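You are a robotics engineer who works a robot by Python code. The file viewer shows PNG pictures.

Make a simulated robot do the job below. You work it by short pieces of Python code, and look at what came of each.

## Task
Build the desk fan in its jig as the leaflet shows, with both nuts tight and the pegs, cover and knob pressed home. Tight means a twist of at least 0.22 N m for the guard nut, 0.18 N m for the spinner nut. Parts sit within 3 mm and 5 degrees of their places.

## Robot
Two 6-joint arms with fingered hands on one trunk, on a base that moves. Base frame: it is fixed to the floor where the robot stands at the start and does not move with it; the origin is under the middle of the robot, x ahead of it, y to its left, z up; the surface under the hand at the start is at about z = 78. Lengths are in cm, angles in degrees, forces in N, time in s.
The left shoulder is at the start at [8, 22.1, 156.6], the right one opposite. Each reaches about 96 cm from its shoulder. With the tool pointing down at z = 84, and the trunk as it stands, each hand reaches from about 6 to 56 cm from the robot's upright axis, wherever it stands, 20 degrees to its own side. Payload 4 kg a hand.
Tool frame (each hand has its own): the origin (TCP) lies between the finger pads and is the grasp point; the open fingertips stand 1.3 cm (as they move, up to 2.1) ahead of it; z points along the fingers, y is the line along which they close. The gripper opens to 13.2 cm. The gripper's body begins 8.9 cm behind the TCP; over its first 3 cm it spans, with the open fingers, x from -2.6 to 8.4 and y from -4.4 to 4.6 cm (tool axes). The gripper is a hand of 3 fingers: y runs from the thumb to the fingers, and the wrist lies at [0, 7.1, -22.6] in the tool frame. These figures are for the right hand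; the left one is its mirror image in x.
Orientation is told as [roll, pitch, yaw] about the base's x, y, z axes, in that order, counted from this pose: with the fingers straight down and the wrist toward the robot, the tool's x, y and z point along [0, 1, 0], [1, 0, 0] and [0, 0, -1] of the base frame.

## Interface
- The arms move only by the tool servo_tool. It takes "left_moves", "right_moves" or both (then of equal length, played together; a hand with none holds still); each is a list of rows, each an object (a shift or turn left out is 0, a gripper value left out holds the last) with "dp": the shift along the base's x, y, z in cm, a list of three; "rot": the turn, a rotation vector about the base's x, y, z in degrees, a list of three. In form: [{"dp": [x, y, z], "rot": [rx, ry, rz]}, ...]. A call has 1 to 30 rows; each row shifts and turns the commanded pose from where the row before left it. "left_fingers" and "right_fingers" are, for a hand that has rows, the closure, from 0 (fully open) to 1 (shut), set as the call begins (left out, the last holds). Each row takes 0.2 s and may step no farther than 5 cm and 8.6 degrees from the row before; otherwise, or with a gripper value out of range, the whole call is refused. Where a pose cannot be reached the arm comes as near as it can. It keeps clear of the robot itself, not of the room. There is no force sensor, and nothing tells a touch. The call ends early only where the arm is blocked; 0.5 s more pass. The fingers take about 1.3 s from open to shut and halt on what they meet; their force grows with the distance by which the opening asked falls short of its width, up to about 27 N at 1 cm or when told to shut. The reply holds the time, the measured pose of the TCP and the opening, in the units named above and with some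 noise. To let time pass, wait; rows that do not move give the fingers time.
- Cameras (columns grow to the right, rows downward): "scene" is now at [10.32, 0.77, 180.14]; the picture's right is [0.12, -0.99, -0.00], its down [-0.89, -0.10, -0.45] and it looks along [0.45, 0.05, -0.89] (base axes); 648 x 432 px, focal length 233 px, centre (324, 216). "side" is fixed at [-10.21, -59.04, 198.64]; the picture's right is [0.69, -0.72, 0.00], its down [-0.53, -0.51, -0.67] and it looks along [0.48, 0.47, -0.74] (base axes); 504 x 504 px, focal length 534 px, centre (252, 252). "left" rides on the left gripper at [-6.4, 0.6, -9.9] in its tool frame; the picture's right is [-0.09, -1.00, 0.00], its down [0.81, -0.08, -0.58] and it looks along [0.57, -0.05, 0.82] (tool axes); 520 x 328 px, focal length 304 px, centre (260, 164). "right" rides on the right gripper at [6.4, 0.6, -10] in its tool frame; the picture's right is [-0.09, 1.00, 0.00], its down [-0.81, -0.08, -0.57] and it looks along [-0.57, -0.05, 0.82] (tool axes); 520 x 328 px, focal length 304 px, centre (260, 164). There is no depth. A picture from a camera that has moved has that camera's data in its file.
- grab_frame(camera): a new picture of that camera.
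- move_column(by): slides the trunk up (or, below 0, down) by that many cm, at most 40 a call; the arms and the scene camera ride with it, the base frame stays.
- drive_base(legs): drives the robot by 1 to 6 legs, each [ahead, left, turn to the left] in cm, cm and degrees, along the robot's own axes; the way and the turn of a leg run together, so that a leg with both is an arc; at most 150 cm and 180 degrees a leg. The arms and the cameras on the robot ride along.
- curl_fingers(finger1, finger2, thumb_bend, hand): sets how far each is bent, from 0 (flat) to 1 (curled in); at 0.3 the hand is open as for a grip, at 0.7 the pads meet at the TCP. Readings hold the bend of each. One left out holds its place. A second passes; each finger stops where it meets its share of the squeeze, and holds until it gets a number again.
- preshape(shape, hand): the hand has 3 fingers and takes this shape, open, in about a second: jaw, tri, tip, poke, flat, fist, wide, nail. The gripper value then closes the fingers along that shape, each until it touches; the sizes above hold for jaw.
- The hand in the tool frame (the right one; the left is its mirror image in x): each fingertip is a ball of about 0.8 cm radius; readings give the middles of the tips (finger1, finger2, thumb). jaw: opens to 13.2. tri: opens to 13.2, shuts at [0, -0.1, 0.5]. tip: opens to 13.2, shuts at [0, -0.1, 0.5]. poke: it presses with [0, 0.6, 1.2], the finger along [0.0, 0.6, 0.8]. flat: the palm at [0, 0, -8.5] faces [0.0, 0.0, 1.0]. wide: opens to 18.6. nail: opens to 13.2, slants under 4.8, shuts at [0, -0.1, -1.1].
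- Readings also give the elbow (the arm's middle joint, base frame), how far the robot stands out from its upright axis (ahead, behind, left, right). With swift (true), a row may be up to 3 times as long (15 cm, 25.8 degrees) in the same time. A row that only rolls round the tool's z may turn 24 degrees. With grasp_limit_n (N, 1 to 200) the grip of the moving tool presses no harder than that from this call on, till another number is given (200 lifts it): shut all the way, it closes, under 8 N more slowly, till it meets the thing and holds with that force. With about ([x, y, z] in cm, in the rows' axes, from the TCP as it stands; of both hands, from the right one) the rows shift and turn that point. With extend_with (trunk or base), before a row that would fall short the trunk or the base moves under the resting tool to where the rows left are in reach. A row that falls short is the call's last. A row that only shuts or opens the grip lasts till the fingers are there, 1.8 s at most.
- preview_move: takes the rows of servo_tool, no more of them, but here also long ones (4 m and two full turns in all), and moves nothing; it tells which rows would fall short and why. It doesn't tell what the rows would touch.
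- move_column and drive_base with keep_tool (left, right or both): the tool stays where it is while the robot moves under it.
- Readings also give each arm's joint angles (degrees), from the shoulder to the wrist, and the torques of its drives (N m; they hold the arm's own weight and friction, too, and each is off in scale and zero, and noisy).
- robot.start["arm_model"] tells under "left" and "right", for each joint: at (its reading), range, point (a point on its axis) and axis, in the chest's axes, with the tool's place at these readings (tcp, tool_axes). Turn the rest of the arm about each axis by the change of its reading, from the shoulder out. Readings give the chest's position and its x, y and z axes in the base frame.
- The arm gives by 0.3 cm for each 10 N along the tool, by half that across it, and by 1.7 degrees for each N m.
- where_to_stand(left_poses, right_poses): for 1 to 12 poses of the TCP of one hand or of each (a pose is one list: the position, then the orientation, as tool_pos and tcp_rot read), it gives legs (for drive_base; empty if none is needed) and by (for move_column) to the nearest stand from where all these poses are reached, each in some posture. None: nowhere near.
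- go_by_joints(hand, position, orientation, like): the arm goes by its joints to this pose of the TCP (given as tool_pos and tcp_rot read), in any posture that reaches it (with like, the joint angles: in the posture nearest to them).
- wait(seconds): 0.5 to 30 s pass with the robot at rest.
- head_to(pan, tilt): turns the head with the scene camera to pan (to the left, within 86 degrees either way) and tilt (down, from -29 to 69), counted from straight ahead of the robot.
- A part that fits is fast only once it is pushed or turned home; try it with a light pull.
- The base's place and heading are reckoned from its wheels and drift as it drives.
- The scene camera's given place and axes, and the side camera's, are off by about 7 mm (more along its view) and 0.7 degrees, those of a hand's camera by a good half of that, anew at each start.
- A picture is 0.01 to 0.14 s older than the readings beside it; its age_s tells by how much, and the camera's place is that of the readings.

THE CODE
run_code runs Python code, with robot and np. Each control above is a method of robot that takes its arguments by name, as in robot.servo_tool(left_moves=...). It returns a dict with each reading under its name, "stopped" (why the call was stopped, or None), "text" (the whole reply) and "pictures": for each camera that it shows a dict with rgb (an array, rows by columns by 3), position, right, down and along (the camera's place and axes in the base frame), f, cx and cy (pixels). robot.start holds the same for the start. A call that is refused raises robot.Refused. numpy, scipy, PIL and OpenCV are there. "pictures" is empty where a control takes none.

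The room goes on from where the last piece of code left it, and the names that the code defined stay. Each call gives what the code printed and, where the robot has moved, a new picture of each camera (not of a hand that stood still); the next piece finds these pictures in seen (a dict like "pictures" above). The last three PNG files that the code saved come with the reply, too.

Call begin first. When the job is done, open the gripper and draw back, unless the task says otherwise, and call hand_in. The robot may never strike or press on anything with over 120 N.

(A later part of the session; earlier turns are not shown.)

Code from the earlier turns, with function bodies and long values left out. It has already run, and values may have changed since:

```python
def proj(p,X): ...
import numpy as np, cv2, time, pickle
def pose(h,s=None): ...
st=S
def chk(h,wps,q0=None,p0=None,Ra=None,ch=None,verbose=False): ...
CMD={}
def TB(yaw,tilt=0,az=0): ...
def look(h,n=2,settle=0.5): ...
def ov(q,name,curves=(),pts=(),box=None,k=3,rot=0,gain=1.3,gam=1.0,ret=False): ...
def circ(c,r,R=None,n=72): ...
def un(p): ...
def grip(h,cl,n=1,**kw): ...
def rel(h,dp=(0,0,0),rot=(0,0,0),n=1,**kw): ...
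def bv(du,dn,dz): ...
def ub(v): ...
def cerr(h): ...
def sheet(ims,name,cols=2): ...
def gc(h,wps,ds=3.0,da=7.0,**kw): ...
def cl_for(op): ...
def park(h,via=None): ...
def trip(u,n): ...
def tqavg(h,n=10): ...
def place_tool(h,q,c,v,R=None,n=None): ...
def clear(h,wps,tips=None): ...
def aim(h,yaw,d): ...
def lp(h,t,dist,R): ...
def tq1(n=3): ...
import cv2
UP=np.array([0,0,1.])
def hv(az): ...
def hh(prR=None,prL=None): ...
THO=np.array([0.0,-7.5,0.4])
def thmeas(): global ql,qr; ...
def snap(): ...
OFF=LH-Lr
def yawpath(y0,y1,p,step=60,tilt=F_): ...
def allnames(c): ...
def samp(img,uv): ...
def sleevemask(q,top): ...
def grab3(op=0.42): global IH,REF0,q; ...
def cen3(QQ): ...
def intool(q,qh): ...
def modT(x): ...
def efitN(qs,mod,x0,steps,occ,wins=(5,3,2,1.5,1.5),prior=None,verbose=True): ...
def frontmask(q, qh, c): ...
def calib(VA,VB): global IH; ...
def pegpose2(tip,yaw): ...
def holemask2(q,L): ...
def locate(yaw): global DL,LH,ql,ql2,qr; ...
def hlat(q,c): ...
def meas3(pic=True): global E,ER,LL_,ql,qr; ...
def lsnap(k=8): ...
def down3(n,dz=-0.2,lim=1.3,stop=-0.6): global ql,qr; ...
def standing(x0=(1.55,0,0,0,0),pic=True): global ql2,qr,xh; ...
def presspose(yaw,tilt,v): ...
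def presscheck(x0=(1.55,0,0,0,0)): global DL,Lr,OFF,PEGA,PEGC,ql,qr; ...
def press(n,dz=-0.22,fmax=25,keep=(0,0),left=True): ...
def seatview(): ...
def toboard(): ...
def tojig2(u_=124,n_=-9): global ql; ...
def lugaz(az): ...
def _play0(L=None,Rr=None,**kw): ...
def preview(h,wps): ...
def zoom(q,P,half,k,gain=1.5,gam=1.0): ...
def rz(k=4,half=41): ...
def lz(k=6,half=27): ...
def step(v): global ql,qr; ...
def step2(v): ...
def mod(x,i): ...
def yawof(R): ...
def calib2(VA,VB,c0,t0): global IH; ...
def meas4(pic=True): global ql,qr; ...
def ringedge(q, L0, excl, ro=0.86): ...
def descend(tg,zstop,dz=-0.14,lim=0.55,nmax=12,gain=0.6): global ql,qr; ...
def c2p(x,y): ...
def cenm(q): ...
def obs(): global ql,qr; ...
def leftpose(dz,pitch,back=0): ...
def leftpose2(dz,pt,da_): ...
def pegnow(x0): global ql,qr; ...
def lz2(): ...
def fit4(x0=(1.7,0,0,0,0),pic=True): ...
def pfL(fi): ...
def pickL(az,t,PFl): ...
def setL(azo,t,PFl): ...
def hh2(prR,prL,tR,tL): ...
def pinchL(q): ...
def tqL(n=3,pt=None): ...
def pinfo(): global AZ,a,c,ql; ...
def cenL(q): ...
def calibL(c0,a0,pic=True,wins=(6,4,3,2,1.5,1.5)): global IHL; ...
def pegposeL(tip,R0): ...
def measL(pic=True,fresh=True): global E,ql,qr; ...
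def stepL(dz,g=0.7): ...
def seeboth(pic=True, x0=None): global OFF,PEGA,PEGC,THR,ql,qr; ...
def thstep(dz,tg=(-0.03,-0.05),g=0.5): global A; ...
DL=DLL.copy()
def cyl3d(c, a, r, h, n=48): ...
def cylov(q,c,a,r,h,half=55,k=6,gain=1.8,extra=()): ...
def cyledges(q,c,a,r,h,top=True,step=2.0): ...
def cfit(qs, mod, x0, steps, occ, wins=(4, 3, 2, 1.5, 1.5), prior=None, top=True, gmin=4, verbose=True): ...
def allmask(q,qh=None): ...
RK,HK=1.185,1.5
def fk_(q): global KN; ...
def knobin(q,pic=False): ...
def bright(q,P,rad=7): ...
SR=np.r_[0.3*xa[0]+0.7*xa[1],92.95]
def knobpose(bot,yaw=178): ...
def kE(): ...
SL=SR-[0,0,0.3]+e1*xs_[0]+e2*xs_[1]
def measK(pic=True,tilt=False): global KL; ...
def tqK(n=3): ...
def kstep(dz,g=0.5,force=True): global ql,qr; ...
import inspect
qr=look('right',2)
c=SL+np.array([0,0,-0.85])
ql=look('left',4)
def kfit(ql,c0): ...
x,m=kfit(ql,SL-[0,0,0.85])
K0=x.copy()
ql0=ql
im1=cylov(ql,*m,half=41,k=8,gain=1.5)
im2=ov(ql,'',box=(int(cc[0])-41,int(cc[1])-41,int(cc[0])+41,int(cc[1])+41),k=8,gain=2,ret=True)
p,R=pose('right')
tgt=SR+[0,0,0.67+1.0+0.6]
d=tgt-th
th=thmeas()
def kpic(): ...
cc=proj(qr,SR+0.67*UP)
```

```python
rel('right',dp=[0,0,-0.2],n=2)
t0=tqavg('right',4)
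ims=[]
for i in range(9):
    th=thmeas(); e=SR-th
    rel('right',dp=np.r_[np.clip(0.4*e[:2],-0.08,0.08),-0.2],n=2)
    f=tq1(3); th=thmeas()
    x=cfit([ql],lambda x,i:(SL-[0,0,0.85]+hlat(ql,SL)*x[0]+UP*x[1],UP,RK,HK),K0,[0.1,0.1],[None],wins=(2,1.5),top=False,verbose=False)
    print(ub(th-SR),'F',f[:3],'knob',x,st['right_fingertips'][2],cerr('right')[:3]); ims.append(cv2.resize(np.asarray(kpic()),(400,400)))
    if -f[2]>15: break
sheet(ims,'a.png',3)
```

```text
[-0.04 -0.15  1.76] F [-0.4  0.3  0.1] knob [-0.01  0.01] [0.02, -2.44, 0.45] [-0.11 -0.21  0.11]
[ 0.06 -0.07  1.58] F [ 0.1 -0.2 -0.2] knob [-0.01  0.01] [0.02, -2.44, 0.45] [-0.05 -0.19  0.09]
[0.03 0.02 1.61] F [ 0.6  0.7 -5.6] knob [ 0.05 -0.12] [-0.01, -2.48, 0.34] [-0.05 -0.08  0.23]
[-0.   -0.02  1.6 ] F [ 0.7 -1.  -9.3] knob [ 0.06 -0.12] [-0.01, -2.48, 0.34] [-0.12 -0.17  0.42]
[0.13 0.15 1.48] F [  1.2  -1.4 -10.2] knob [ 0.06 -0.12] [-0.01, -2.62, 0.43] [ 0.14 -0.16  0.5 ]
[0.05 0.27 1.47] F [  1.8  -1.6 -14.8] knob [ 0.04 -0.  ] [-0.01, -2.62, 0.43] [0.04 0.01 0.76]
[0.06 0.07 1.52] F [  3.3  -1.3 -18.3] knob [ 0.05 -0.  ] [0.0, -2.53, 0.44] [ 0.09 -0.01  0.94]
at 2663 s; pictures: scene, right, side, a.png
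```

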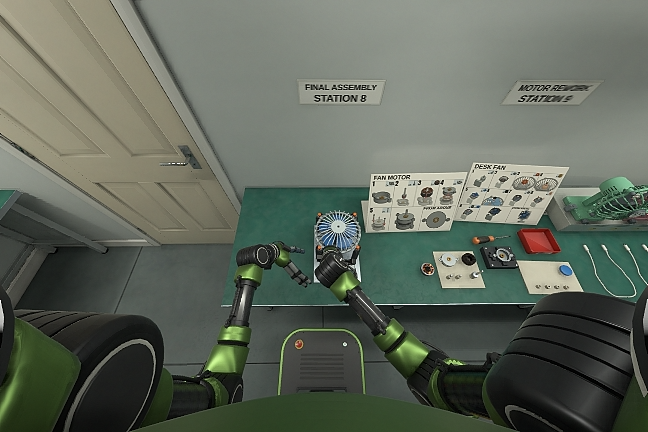

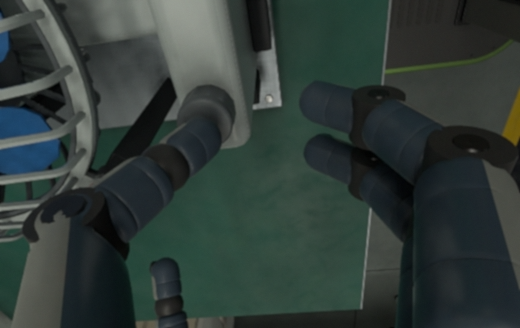

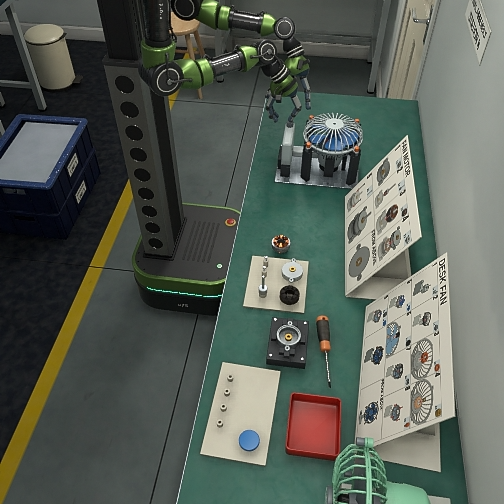

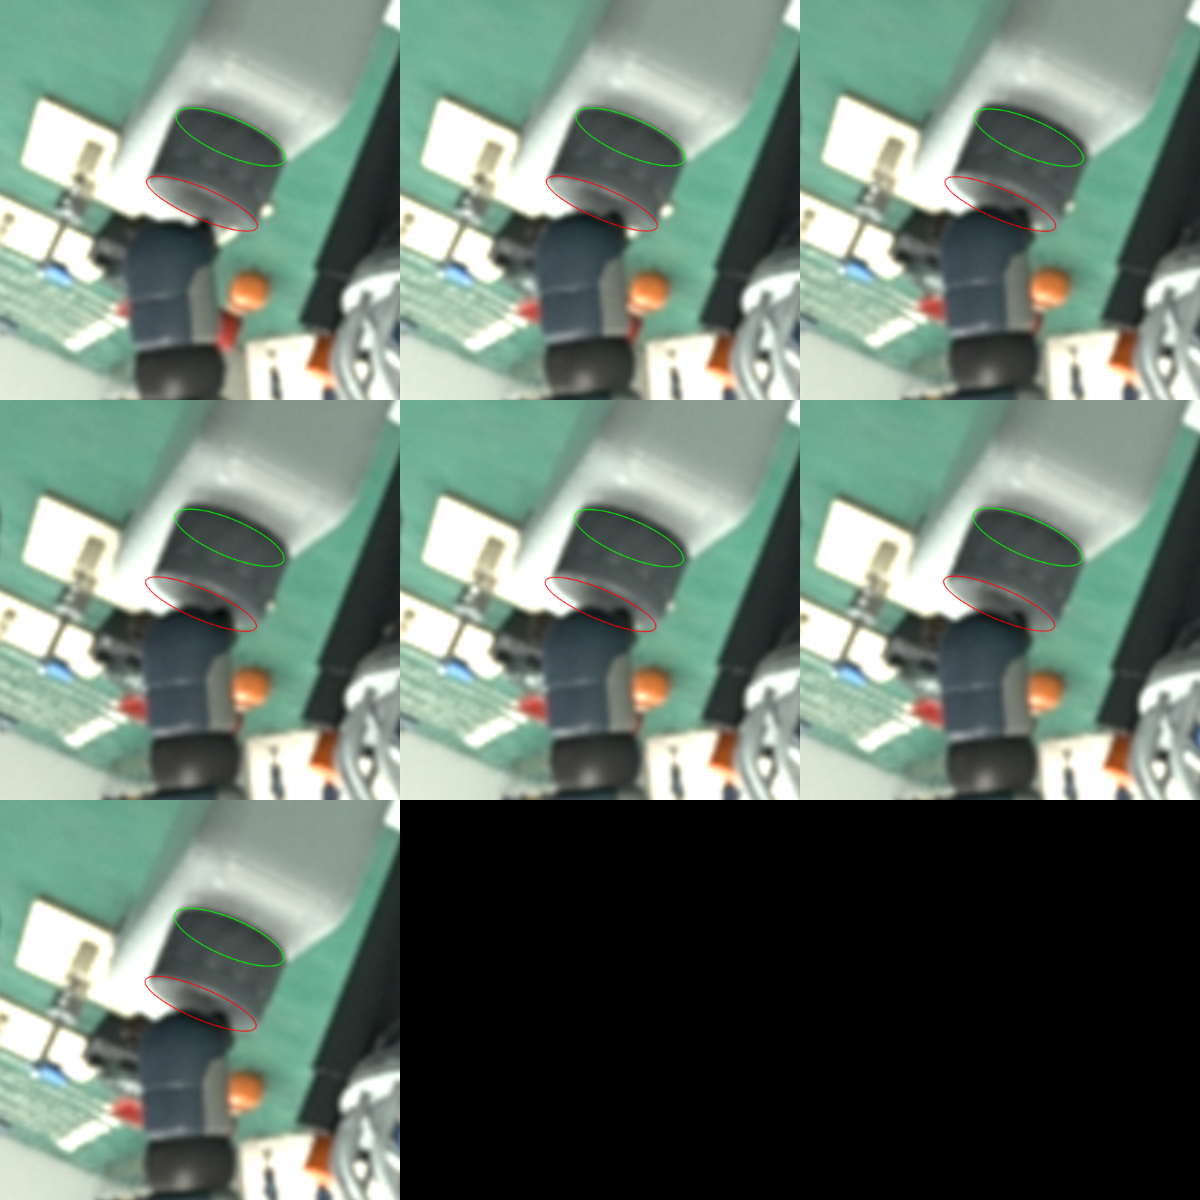

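```python
qlp=look('left',4)
rel('right',dp=[0,0,1.0],n=4); rel('right',dp=[0,0,2.5],n=3)
robot.wait(seconds=0.5)
ql=look('left',4)
x,m=kfit(ql,SL-[0,0,0.85]); print(x,K0)
def crop(q,k=7,half=45,gain=1.3):
    cc=proj(ql0,SL-0.3*UP)
    return ov(q,'',box=(int(cc[0])-half,int(cc[1])-half,int(cc[0])+half,int(cc[1])+half),k=k,gain=gain,ret=True)
sheet([crop(ql0),crop(qlp),crop(ql)],'a.png',3)
for q_ in (ql0,qlp,ql): print(proj(q_,SL), q_['position'])
def shift(qa,qb,c,h=9):
    A=cv2.cvtColor(np.asarray(qa['rgb']).astype(np.uint8),cv2.COLOR_RGB2GRAY).astype(np.float32); B=cv2.cvtColor(np.asarray(qb['rgb']).astype(np.uint8),cv2.COLOR_RGB2GRAY).astype(np.float32)
    p0=np.array([[c]],np.float32)
    p1,s,e=cv2.calcOpticalFlowPyrLK(A.astype(np.uint8),B.astype(np.uint8),p0,None,winSize=(2*h+1,2*h+1),maxLevel=1)
    return np.round((p1-p0)[0,0],2)
cc=proj(ql0,SL-0.3*UP); print(cc)
```

```text
cfit n [87] mad 0.20 px
[0.11 0.01] [-0.01  0.02]
[258.84 158.89] [122.89  58.38  98.86]
[260.61 158.98] [122.79  58.46  98.93]
[257.43 158.5 ] [122.98  58.29  98.84]
[260.41 155.25]
at 2667 s; pictures: scene, right, side, a.png
```

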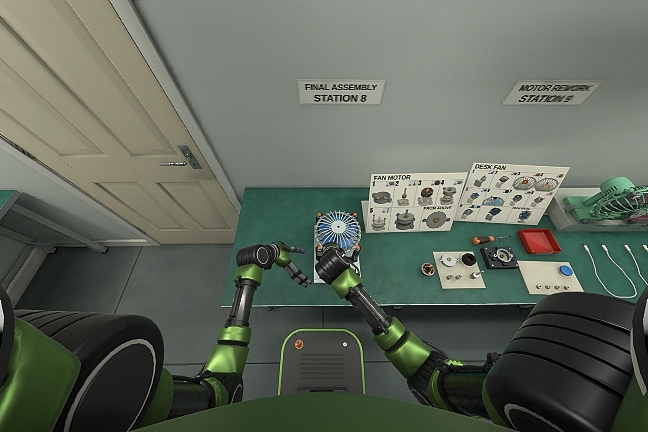

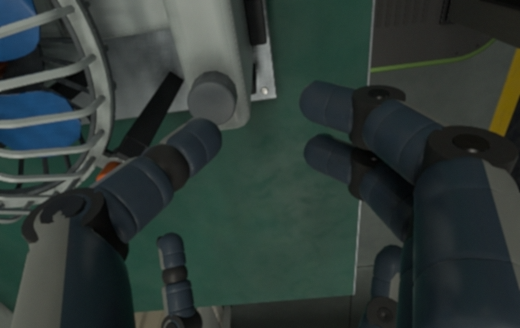

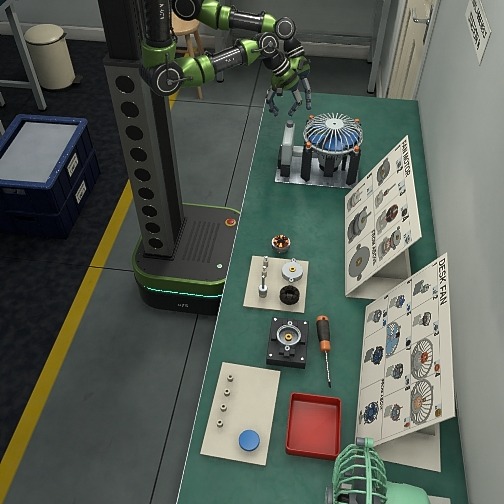

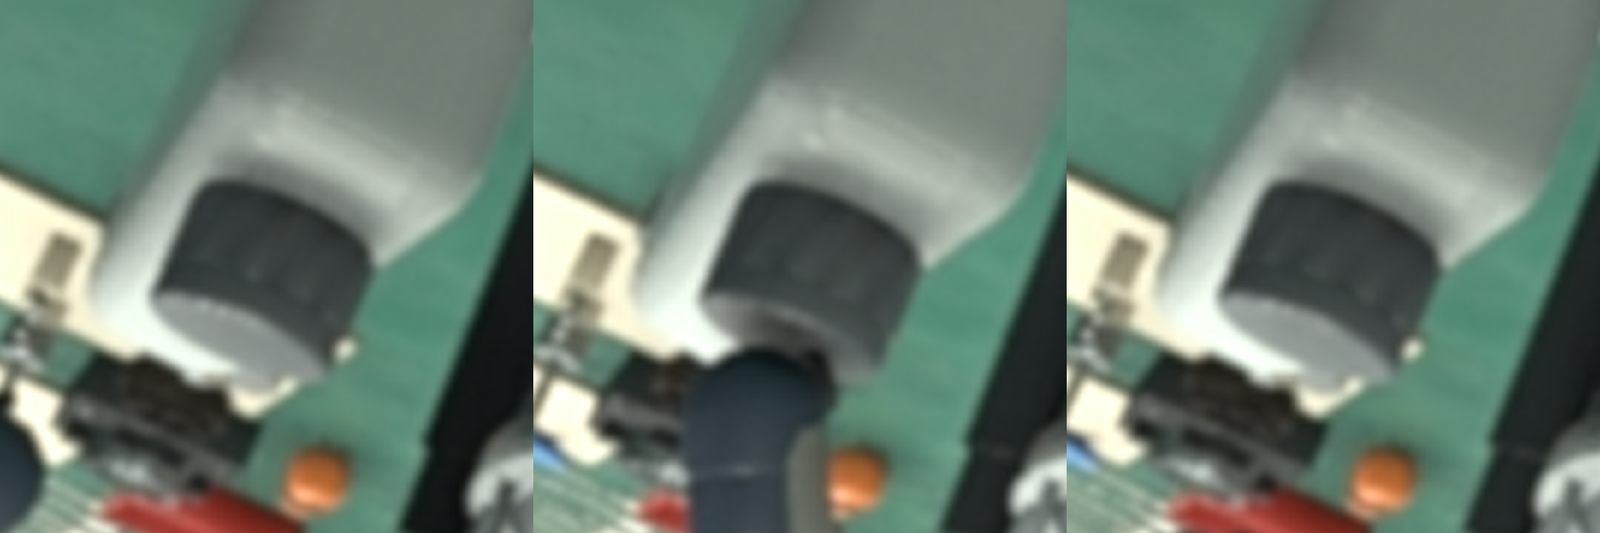

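```python
print(un(ql['position']),un(SL),un(pose('left')[0]))
for el,dist in ((2,17),(4,17),(2,20)):
    d=hv(172)*np.cos(np.radians(el))-UP*np.sin(np.radians(el))
    R=aim('left',-140,d); p=lp('left',SL-[0,0,0.85],dist,R)
    w=[(p,R)]
    print(el,dist,un(p),chk('left',w),clear('left',w),hh(None,w[0]),[un(p+R@np.array(t)) for t in st['left_fingertips']], un(p+R@np.array([0,7.1,-22.6])))
```

```text
[133.62  25.83  98.84] [112.62  28.56  92.69] [122.33  27.21  95.62]
2 17 [117.77  27.74  91.64] (np.float64(0.39), np.float64(0.0), array([  -5.,  -12.,    0.,   84.,   51.,  -41., -172.])) -0.8 2.2 [array([117.36,  20.33,  92.51]), array([116.06,  20.92,  94.38]), array([118.16,  34.84,  89.34])] [135.65  22.87 106.4 ]
4 17 [117.78  27.74  91.82] (np.float64(0.0), np.float64(1.1), array([  -5.,  -12.,    0.,   85.,   49.,  -42., -171.])) -0.7 2.0 [array([117.32,  20.34,  92.77]), array([115.97,  20.96,  94.6 ]), array([118.25,  34.81,  89.44])] [135.15  23.06 107.23]
2 20 [120.74  27.32  91.74] (np.float64(1.11), np.float64(0.0), array([   0.,  -13.,    0.,   86.,   48.,  -45., -172.])) 1.8 4.4 [array([120.32,  19.91,  92.61]), array([119.03,  20.51,  94.49]), array([121.13,  34.43,  89.44])] [138.62  22.46 106.5 ]
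at 2667 s; pictures: none, as the robot has not moved
```

```python
el,dist=4,22
d=hv(172)*np.cos(np.radians(el))-UP*np.sin(np.radians(el))
R=aim('left',-140,d); p=lp('left',SL-[0,0,0.85],dist,R)
w=[(p,R)]
print(un(p),chk('left',w),clear('left',w),hh(None,w[0]))
assert clear('left',w)>2.5
gc('left',w); robot.wait(seconds=0.5)
ql=look('left',6)
cc=proj(ql,SL-0.4*UP)
x,m=kfit(ql,SL-[0,0,0.85]); print(x)
im2=ov(ql,'',box=(int(cc[0])-40,int(cc[1])-40,int(cc[0])+40,int(cc[1])+40),k=10,gain=1.3,ret=True)
sheet([im2],'a.png',1)
```

```text
[122.72  27.04  92.17] (np.float64(1.08), np.float64(0.0), array([   3.,  -14.,    0.,   89.,   46.,  -49., -172.])) 3.6 5.9
Traceback (most recent call last):
  File "code442", line 7, in <module>
    gc('left',w); robot.wait(seconds=0.5)
    ~~^^^^^^^^^^
RuntimeError: unreachable (np.float64(1.08), np.float64(0.0), array([   3.,  -14.,    0.,   89.,   46.,  -49., -172.]))
at 2667 s; pictures: none, as the robot has not moved
```

```python
for yaw in (-130,-135,-150):
  for az,el,dist in ((172,4,21),(165,4,21),(178,4,21),(172,6,21)):
    d=hv(az)*np.cos(np.radians(el))-UP*np.sin(np.radians(el))
    R=aim('left',yaw,d); p=lp('left',SL-[0,0,0.85],dist,R)
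    w=[(p,R)]
    print(yaw,az,el,dist,un(p),chk('left',w),clear('left',w),hh(None,w[0]))
```

```text
-130 172 4 21 [121.72  27.14  92.11] (np.float64(0.0), np.float64(0.8), array([   4.,  -11.,    0.,   85.,   47.,  -52., -171.])) 2.9 4.7
-130 165 4 21 [121.49  26.07  92.1 ] (np.float64(0.0), np.float64(3.0), array([   2.,  -17.,    0.,   89.,   48.,  -42., -169.])) 3.9 4.5
-130 178 4 21 [121.82  28.08  92.12] (np.float64(0.07), np.float64(0.0), array([   4.,   -5.,    0.,   79.,   46.,  -59., -172.])) 2.0 5.0
-130 172 6 21 [121.71  27.14  92.44] (np.float64(0.0), np.float64(4.4), array([   3.,  -11.,    0.,   86.,   44.,  -53., -168.])) 3.0 4.5
-135 172 4 21 [121.72  27.16  92.11] (np.float64(0.36), np.float64(0.0), array([   3.,  -12.,    0.,   86.,   47.,  -50., -172.])) 2.8 4.9
-135 165 4 21 [121.49  26.09  92.1 ] (np.float64(0.05), np.float64(0.0), array([   1.,  -18.,    0.,   90.,   49.,  -40., -172.])) 3.9 4.7
-135 178 4 21 [121.82  28.1   92.12] (np.float64(0.58), np.float64(0.0), array([   3.,   -7.,    0.,   82.,   46.,  -57., -172.])) 1.9 5.1
-135 172 6 21 [121.71  27.16  92.43] (np.float64(0.0), np.float64(1.3), array([   2.,  -12.,    0.,   87.,   45.,  -50., -171.])) 2.9 4.7
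-150 172 4 21 [121.73  27.22  92.09] (np.float64(1.69), np.float64(0.0), array([  -0.,  -16.,    0.,   91.,   45.,  -42., -172.])) 2.6 5.4
-150 165 4 21 [121.51  26.14  92.09] (np.float64(1.17), np.float64(0.0), array([  -3.,  -21.,    0.,   93.,   47.,  -31., -172.])) 3.7 5.3
-150 178 4 21 [121.82  28.15  92.1 ] (np.float64(2.04), np.float64(0.0), array([   0.,  -11.,    0.,   87.,   43.,  -50., -172.])) 1.6 5.6
-150 172 6 21 [121.72  27.22  92.41] (np.float64(1.17), np.float64(0.0), array([  -1.,  -16.,    0.,   91.,   44.,  -43., -172.])) 2.6 5.2
at 2667 s; pictures: none, as the robot has not moved
```

```python
az,el,dist=165,4,21
d=hv(az)*np.cos(np.radians(el))-UP*np.sin(np.radians(el))
R=aim('left',-130,d); p=lp('left',SL-[0,0,0.85],dist,R)
w=[(p,R)]
gc('left',w); robot.wait(seconds=0.5)
ql=look('left',6)
cc=proj(ql,SL-0.4*UP)
x,m=kfit(ql,SL-[0,0,0.85]); print(x)
im2=ov(ql,'',box=(int(cc[0])-40,int(cc[1])-40,int(cc[0])+40,int(cc[1])+40),k=10,gain=1.3,ret=True)
sheet([im2],'a.png',1)
```

```text
cfit n [88] mad 0.24 px
[ 0.08 -0.01]
at 2669 s; pictures: scene, left, side, a.png
```

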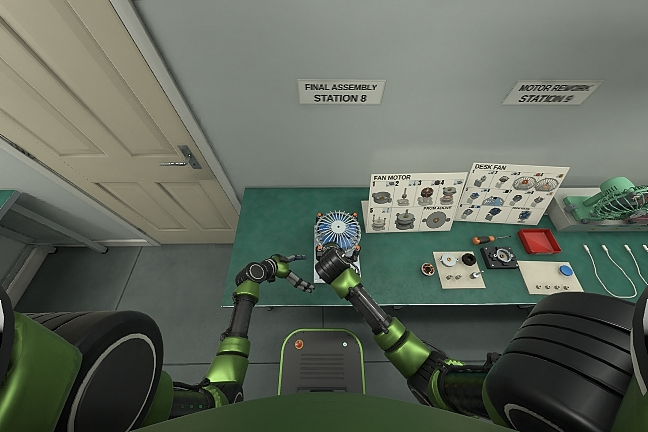

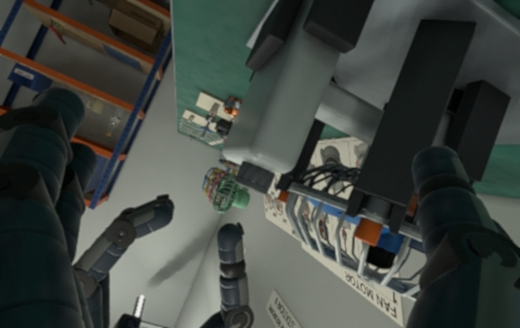

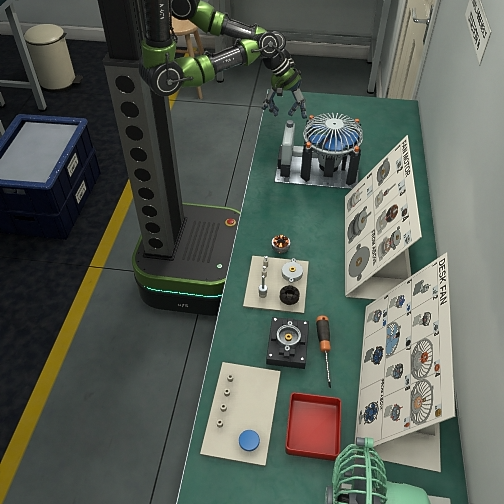

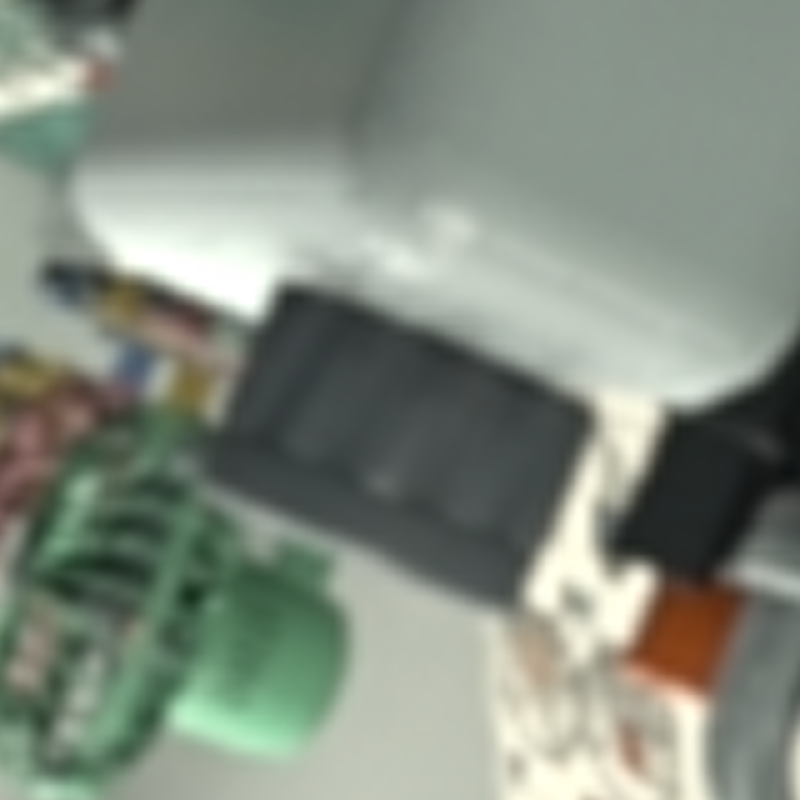

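```python
p,R=CMD['left']
w=[(p+[0,0,-1.55]+hv(165)*1.5,R)]
print(chk('left',w),clear('left',w),hh(None,w[0]))
assert clear('left',w)>1.8
gc('left',w); robot.wait(seconds=0.5)
ql=look('left',8); print(un(ql['position']),un(SL))
cc=proj(ql,SL-0.4*UP)
x,m=kfit(ql,SL-[0,0,0.85]); print(x)
def upr(q,c,hw=2.6,hh_=1.8,s=170,gain=1.3):
    hl=hlat(q,c); X,Y=np.meshgrid(np.arange(-hw,hw,1/s),np.arange(hh_,-hh_,-1/s))
    P=c+X[...,None]*hl+Y[...,None]*UP; uv=np.asarray(proj(q,P.reshape(-1,3))).reshape(X.shape+(2,)).astype(np.float32)
    return np.clip(cv2.remap(np.asarray(q['rgb']).astype(np.float32),uv[...,0],uv[...,1],cv2.INTER_CUBIC)*gain,0,255).astype(np.uint8)
from PIL import Image
Image.fromarray(upr(ql,SL-0.5*UP)).save('a.png')
```

```text
(np.float64(0.0), np.float64(3.4), array([  -2.,  -15.,    0.,   85.,   49.,  -38., -169.])) 2.6 4.0
[131.34  23.6   91.52] [112.62  28.56  92.69]
cfit n [93] mad 0.36 px
[ 0.11 -0.06]
at 2671 s; pictures: scene, left, side, a.png
```

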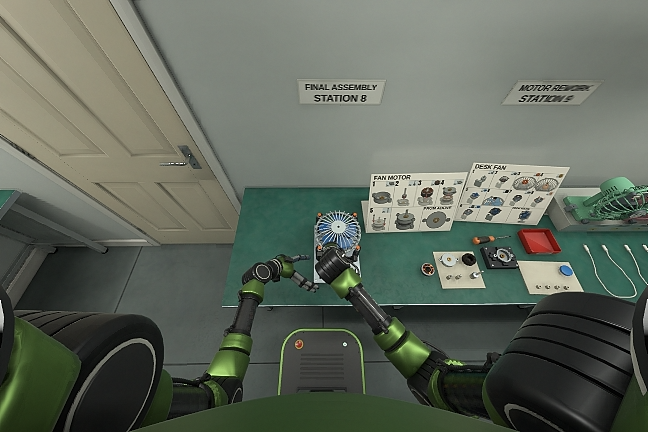

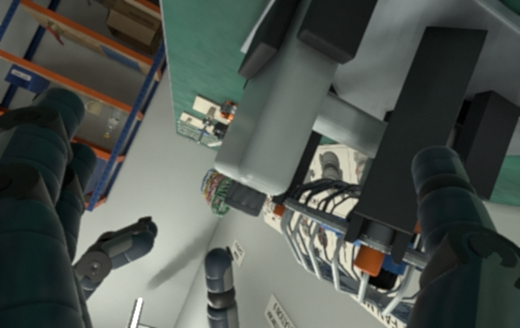

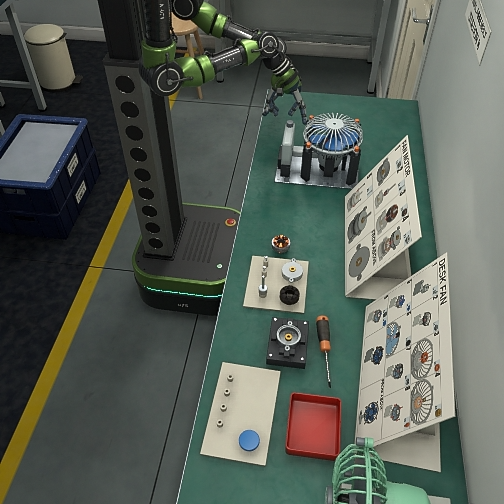

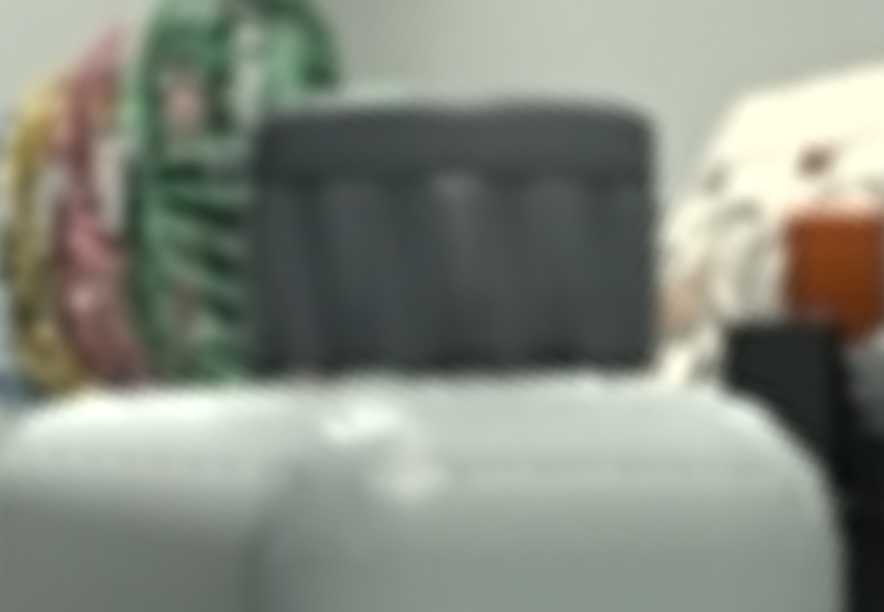

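```python
rel('left',dp=[0,0,0.3],n=2); robot.wait(seconds=0.5)
th=thmeas(); d=SR+[0,0,2.1]-th
rel('right',dp=[d[0],d[1],0],n=2); rel('right',dp=[0,0,d[2]],n=4)
rel('right',dp=[0,0,-0.2],n=2)
t0=tqavg('right',4)
ql=look('left',4); ims=[upr(ql,SL-0.2*UP,s=90,hh_=2.2)]
for i in range(8):
    th=thmeas(); e=SR-th
    rel('right',dp=np.r_[np.clip(0.4*e[:2],-0.08,0.08),-0.3],n=2)
    f=tq1(3); th=thmeas(); ql=look('left',3)
    print(ub(th-SR),'F',f[:3],st['right_fingertips'][2],cerr('right')[:3]); ims.append(upr(ql,SL-0.2*UP,s=90,hh_=2.2))
    if -f[2]>25 or np.hypot(*(th-SR)[:2])>0.6: break
rel('right',dp=[0,0,1.5],n=5); rel('right',dp=[0,0,2.0],n=3); robot.wait(seconds=0.5)
ql=look('left',4); ims.append(upr(ql,SL-0.2*UP,s=90,hh_=2.2))
sheet(ims,'a.png',3)
```

```text
[ 0.02 -0.09  1.67] F [ 0.9  0.5 -1.4] [0.01, -2.47, 0.32] [-0.   -0.06  0.14]
[0.02 0.02 1.51] F [ 2.9  1.8 -8.6] [-0.03, -2.54, 0.49] [-0.02 -0.05  0.46]
[-0.04 -0.02  1.48] F [  1.7  -0.8 -13.8] [-0.03, -2.54, 0.49] [-0.   -0.1   0.66]
[ 0.02 -0.22  1.62] F [  5.1  -1.3 -18.7] [-0.02, -2.38, 0.41] [-0.06 -0.24  0.96]
[ 0.09 -0.02  1.55] F [  6.8  -2.7 -24.6] [-0.06, -2.48, 0.33] [ 0.08 -0.1   1.23]
[0.02 0.03 1.54] F [  9.3  -3.9 -31.5] [0.03, -2.46, 0.43] [ 0.14 -0.1   1.51]
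at 2711 s; pictures: scene, right, side, a.png
```

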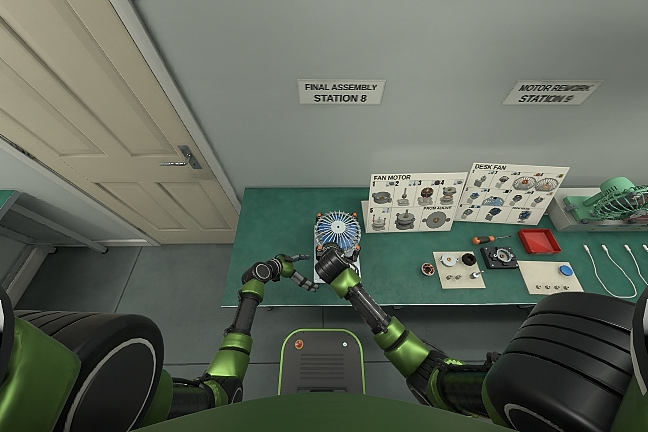

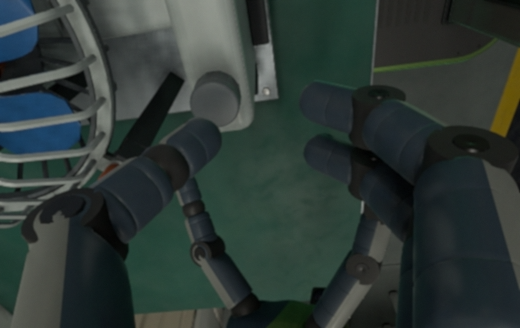

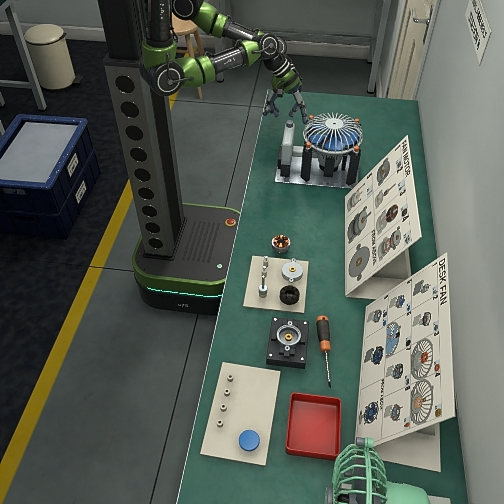

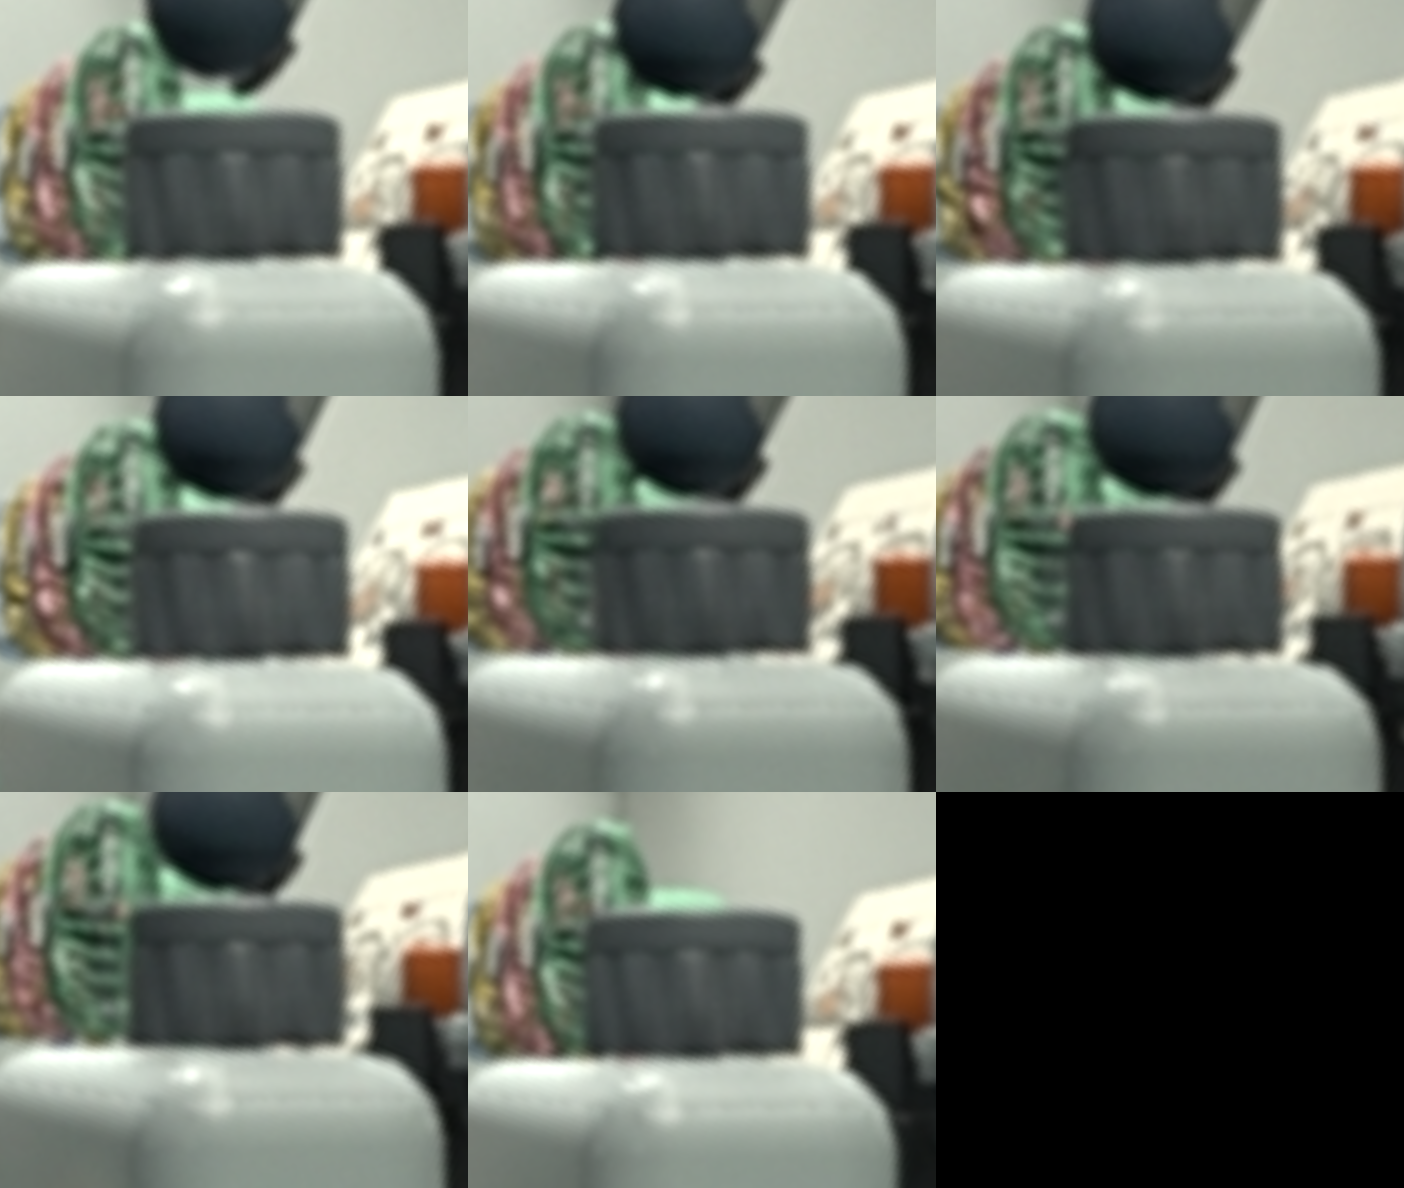

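```python
p,R=pose('right')
tg=np.array([107.69-0.05,43.62-0.1,93.85])
print(ub(tg-p), R.T@(SR-tg))
d=tg-p
rel('right',dp=[d[0],d[1],0],n=4); robot.wait(seconds=0.5)
p,R=pose('right'); d=tg-p; rel('right',dp=d,n=5); robot.wait(seconds=0.5)
qr=look('right',2); ql=look('left',3)
print(qr['tR'].T@(SR-qr['tp']))
cc=proj(qr,SR+0.67*UP)
sheet([upr(ql,SL-0.2*UP,s=80,hw=3.4,hh_=3.4),ov(qr,'',curves=[circ(SR+[0,0,0.67],RK)],box=(int(cc[0])-68,int(cc[1])-68,int(cc[0])+68,int(cc[1])+68),k=4,gain=1.8,ret=True)],'a.png',2)
```

```text
[-0.21  2.38 -3.01] [-0.12  0.03  0.9 ]
[-0.05  0.15  1.04]
at 2716 s; pictures: scene, right, side, a.png
```

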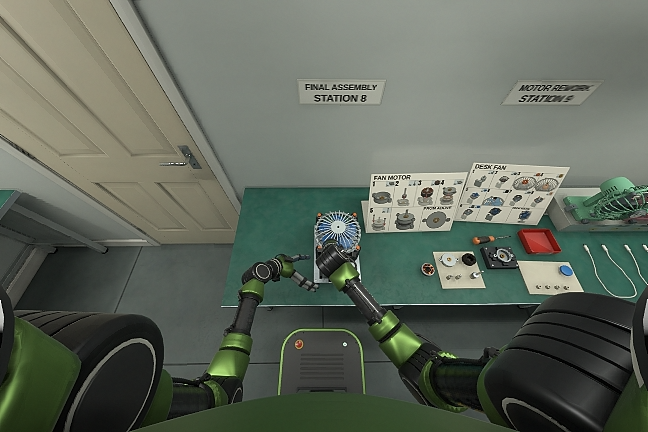

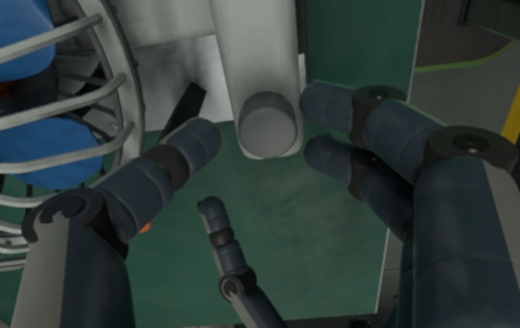

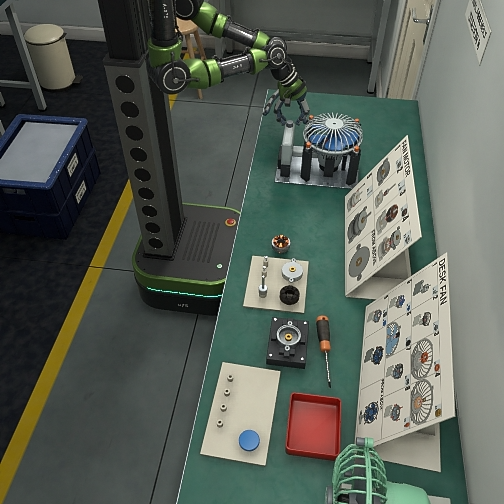

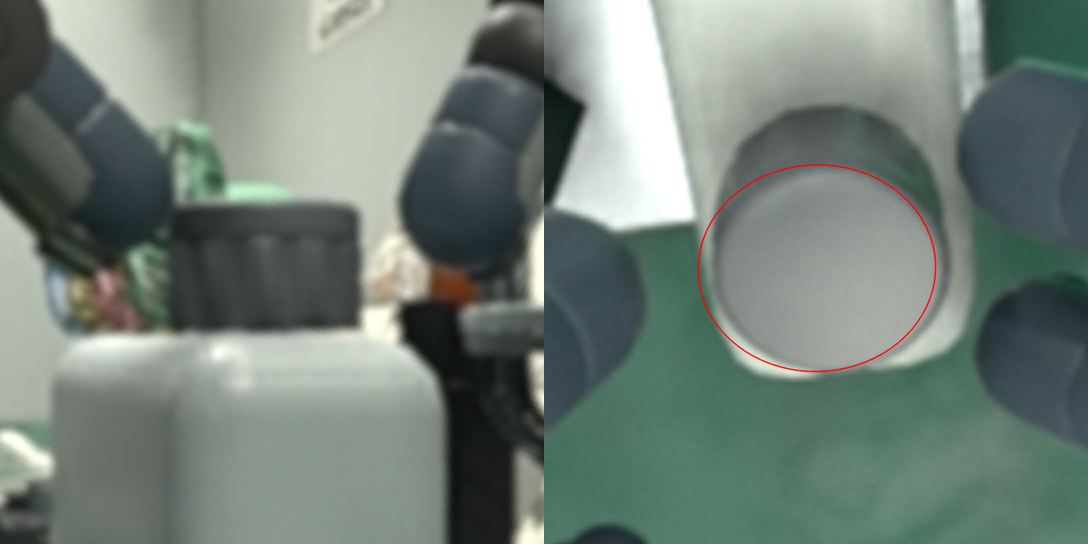

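```python
rel('right',dp=[0,0,-0.55],n=3); robot.wait(seconds=0.5)
grip('right',1.0,12,grasp_limit_n=2)
t0=tqavg('right',4)
ql=look('left',3); ims=[upr(ql,SL-0.2*UP,s=60,hw=3.4,hh_=2.6)]
print(pose('right')[0])
z0=cfit([ql],lambda x,i:(SL-[0,0,0.85]+hlat(ql,SL)*x[0]+UP*x[1],UP,RK,HK),[0.05,-0.05],[0.1,0.1],[None],wins=(2,1.5),top=False,verbose=False); print(z0)
for i in range(4):
    rel('right',dp=[0,0,0.15],n=2); f=tqK(3); ql=look('left',3)
    x=cfit([ql],lambda x,i:(SL-[0,0,0.85]+hlat(ql,SL)*x[0]+UP*x[1],UP,RK,HK),z0,[0.1,0.1],[None],wins=(3,2,1.5),top=False,verbose=False)
    print('F',f[:3],x,pose('right')[0],st['right_opening']); ims.append(upr(ql,SL-0.2*UP,s=60,hw=3.4,hh_=2.6))
    if x[1]-z0[1]>0.17 or f[2]>3.5: break
sheet(ims,'a.png',3)
```

```text
grip 1.0 open 1.51 [[1.2, 1.67, 0.64], [-1.18, 1.79, 0.63], [0.06, -1.71, 0.42]] [0.64, 0.64, 0.66]
[107.9   43.49  93.53]
[-0.03 -0.06]
F [ 0.7 -1.3  0.8] [-0.04 -0.06] [107.94  43.45  93.56] 1.52
F [ 0.7 -0.2  2.8] [-0.02 -0.06] [107.82  43.46  93.57] 1.52
F [0.  0.1 2.7] [ 0.04 -0.01] [107.86  43.51  93.6 ] 1.51
F [0.  0.7 2.4] [ 0.04 -0.  ] [107.85  43.41  93.88] 1.49
at 2734 s; pictures: scene, right, side, a.png
```

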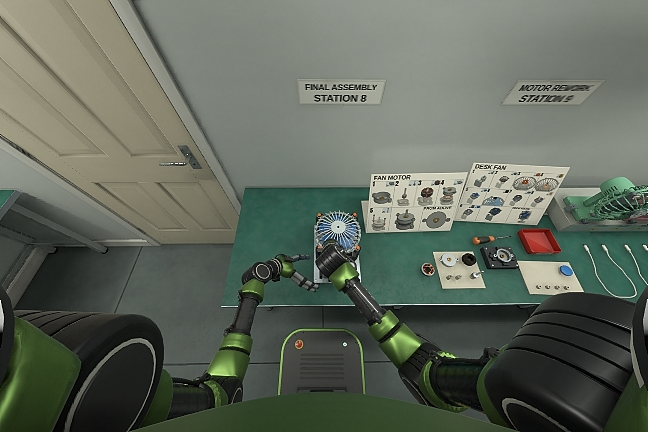

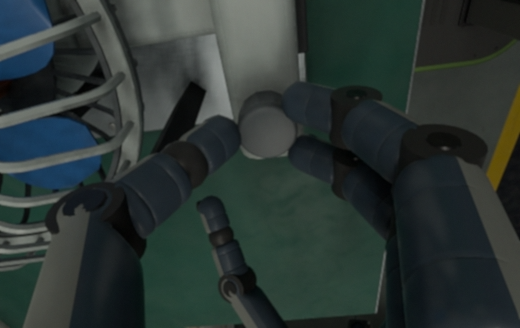

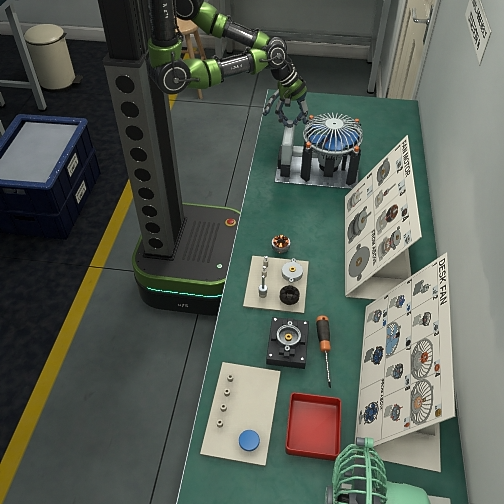

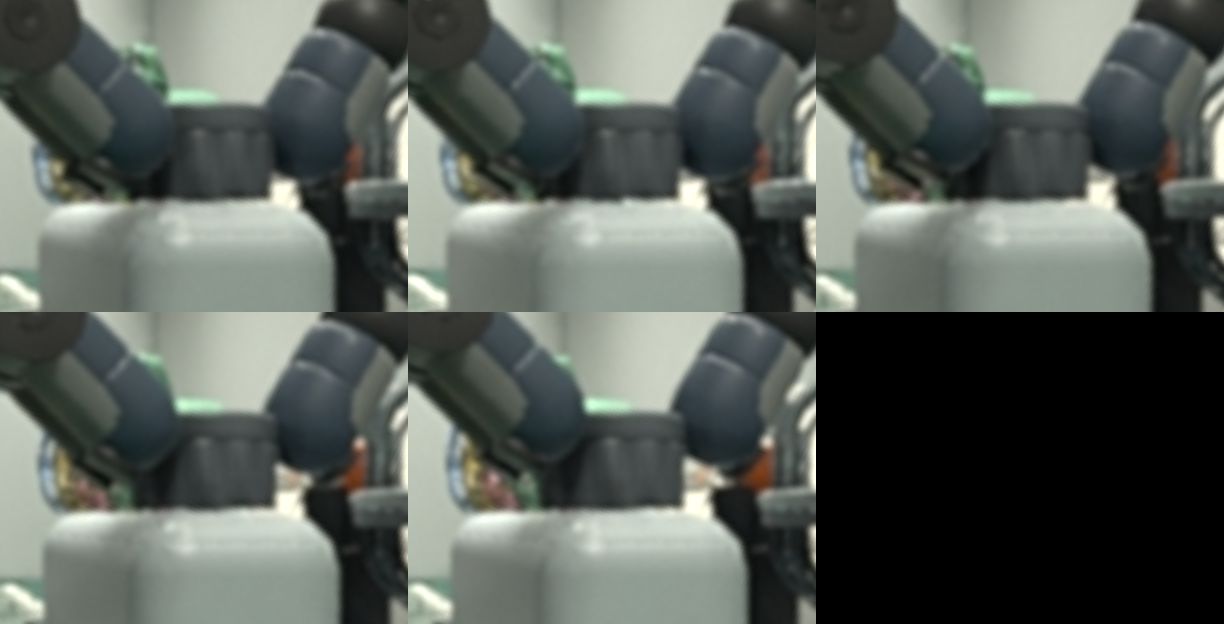

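```python
grip('right',cl_for(4.0),5,grasp_limit_n=200)
rel('right',dp=[0,0,12],n=6)
rel('left',dp=-hv(165)*4+[0,0,2],n=3)
print(un(pose('left')[0]),un(pose('right')[0]))
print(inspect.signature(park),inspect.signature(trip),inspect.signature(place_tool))
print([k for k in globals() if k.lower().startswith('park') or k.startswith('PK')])
import dis
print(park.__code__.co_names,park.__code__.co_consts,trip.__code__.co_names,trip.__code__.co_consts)
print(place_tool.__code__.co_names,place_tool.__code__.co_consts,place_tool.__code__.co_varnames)
```

```text
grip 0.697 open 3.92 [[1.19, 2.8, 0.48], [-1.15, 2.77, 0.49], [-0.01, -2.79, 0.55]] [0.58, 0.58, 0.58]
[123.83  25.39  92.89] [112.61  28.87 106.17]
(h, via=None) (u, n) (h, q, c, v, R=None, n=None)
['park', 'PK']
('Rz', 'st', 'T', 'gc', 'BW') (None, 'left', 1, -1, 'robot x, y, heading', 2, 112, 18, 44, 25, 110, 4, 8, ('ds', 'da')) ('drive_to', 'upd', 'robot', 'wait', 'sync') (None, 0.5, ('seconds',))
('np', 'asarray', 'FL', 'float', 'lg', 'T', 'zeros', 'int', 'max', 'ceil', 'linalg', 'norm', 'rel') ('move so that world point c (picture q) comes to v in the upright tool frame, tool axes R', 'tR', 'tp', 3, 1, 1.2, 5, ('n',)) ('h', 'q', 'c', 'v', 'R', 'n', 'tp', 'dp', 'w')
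at 2739 s; pictures: scene, right, left, side
```

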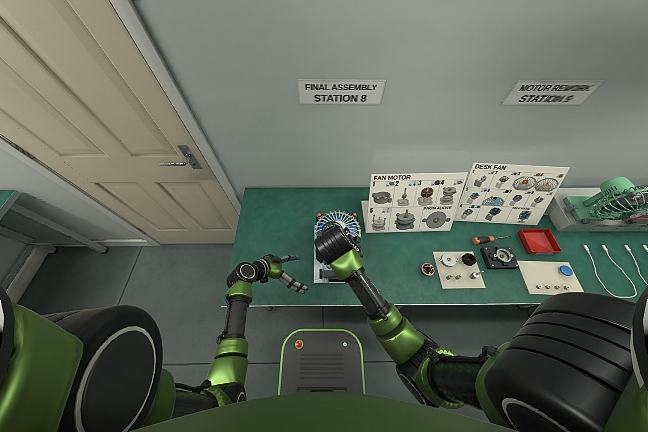

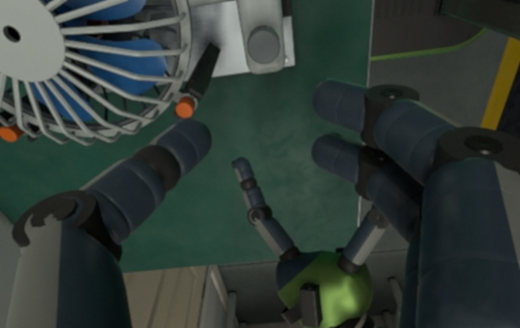

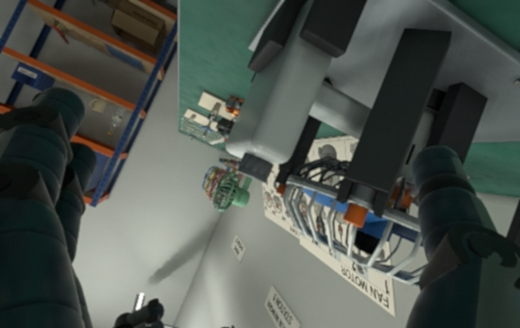

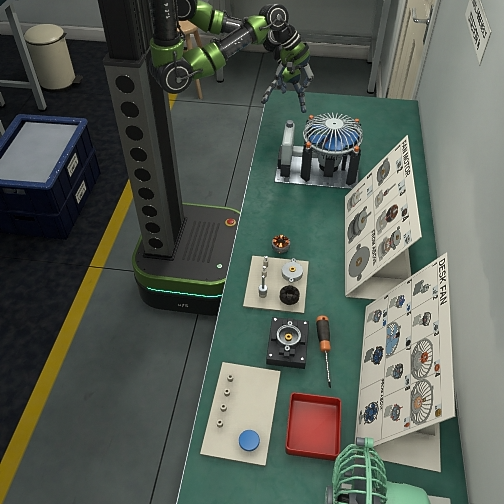

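```python
p,R=CMD['left']
via=[(p+bv(6,-2,14),R)]
print(chk('left',via),clear('left',via),hh(None,via[0]))
assert clear('left',via)>2.5
gc('left',via)
p,R=CMD['left']
park('left',[(p+bv(3,0,4),aim('left',-140,bv(-0.9,0.55,-1.05)))])
p,R=CMD['right']
park('right',[(p+[0,0,4],TB(165))])
grip('right',0.0,6,grasp_limit_n=200)
print(un(pose('left')[0]),un(pose('right')[0]))
```

```text
(np.float64(0.0), np.float64(0.9), array([  23.,  -23.,    0.,  119.,   44.,  -74., -167.])) 6.9 12.9
grip 0.0 open 13.09 [[1.18, 7.41, 0.48], [-1.21, 7.43, 0.47], [0.01, -7.53, 0.39]] [0.3, 0.3, 0.31]
[140.25  32.12 109.97] [ 90.13  31.75 110.27]
at 2748 s; pictures: scene, right, left, side
```

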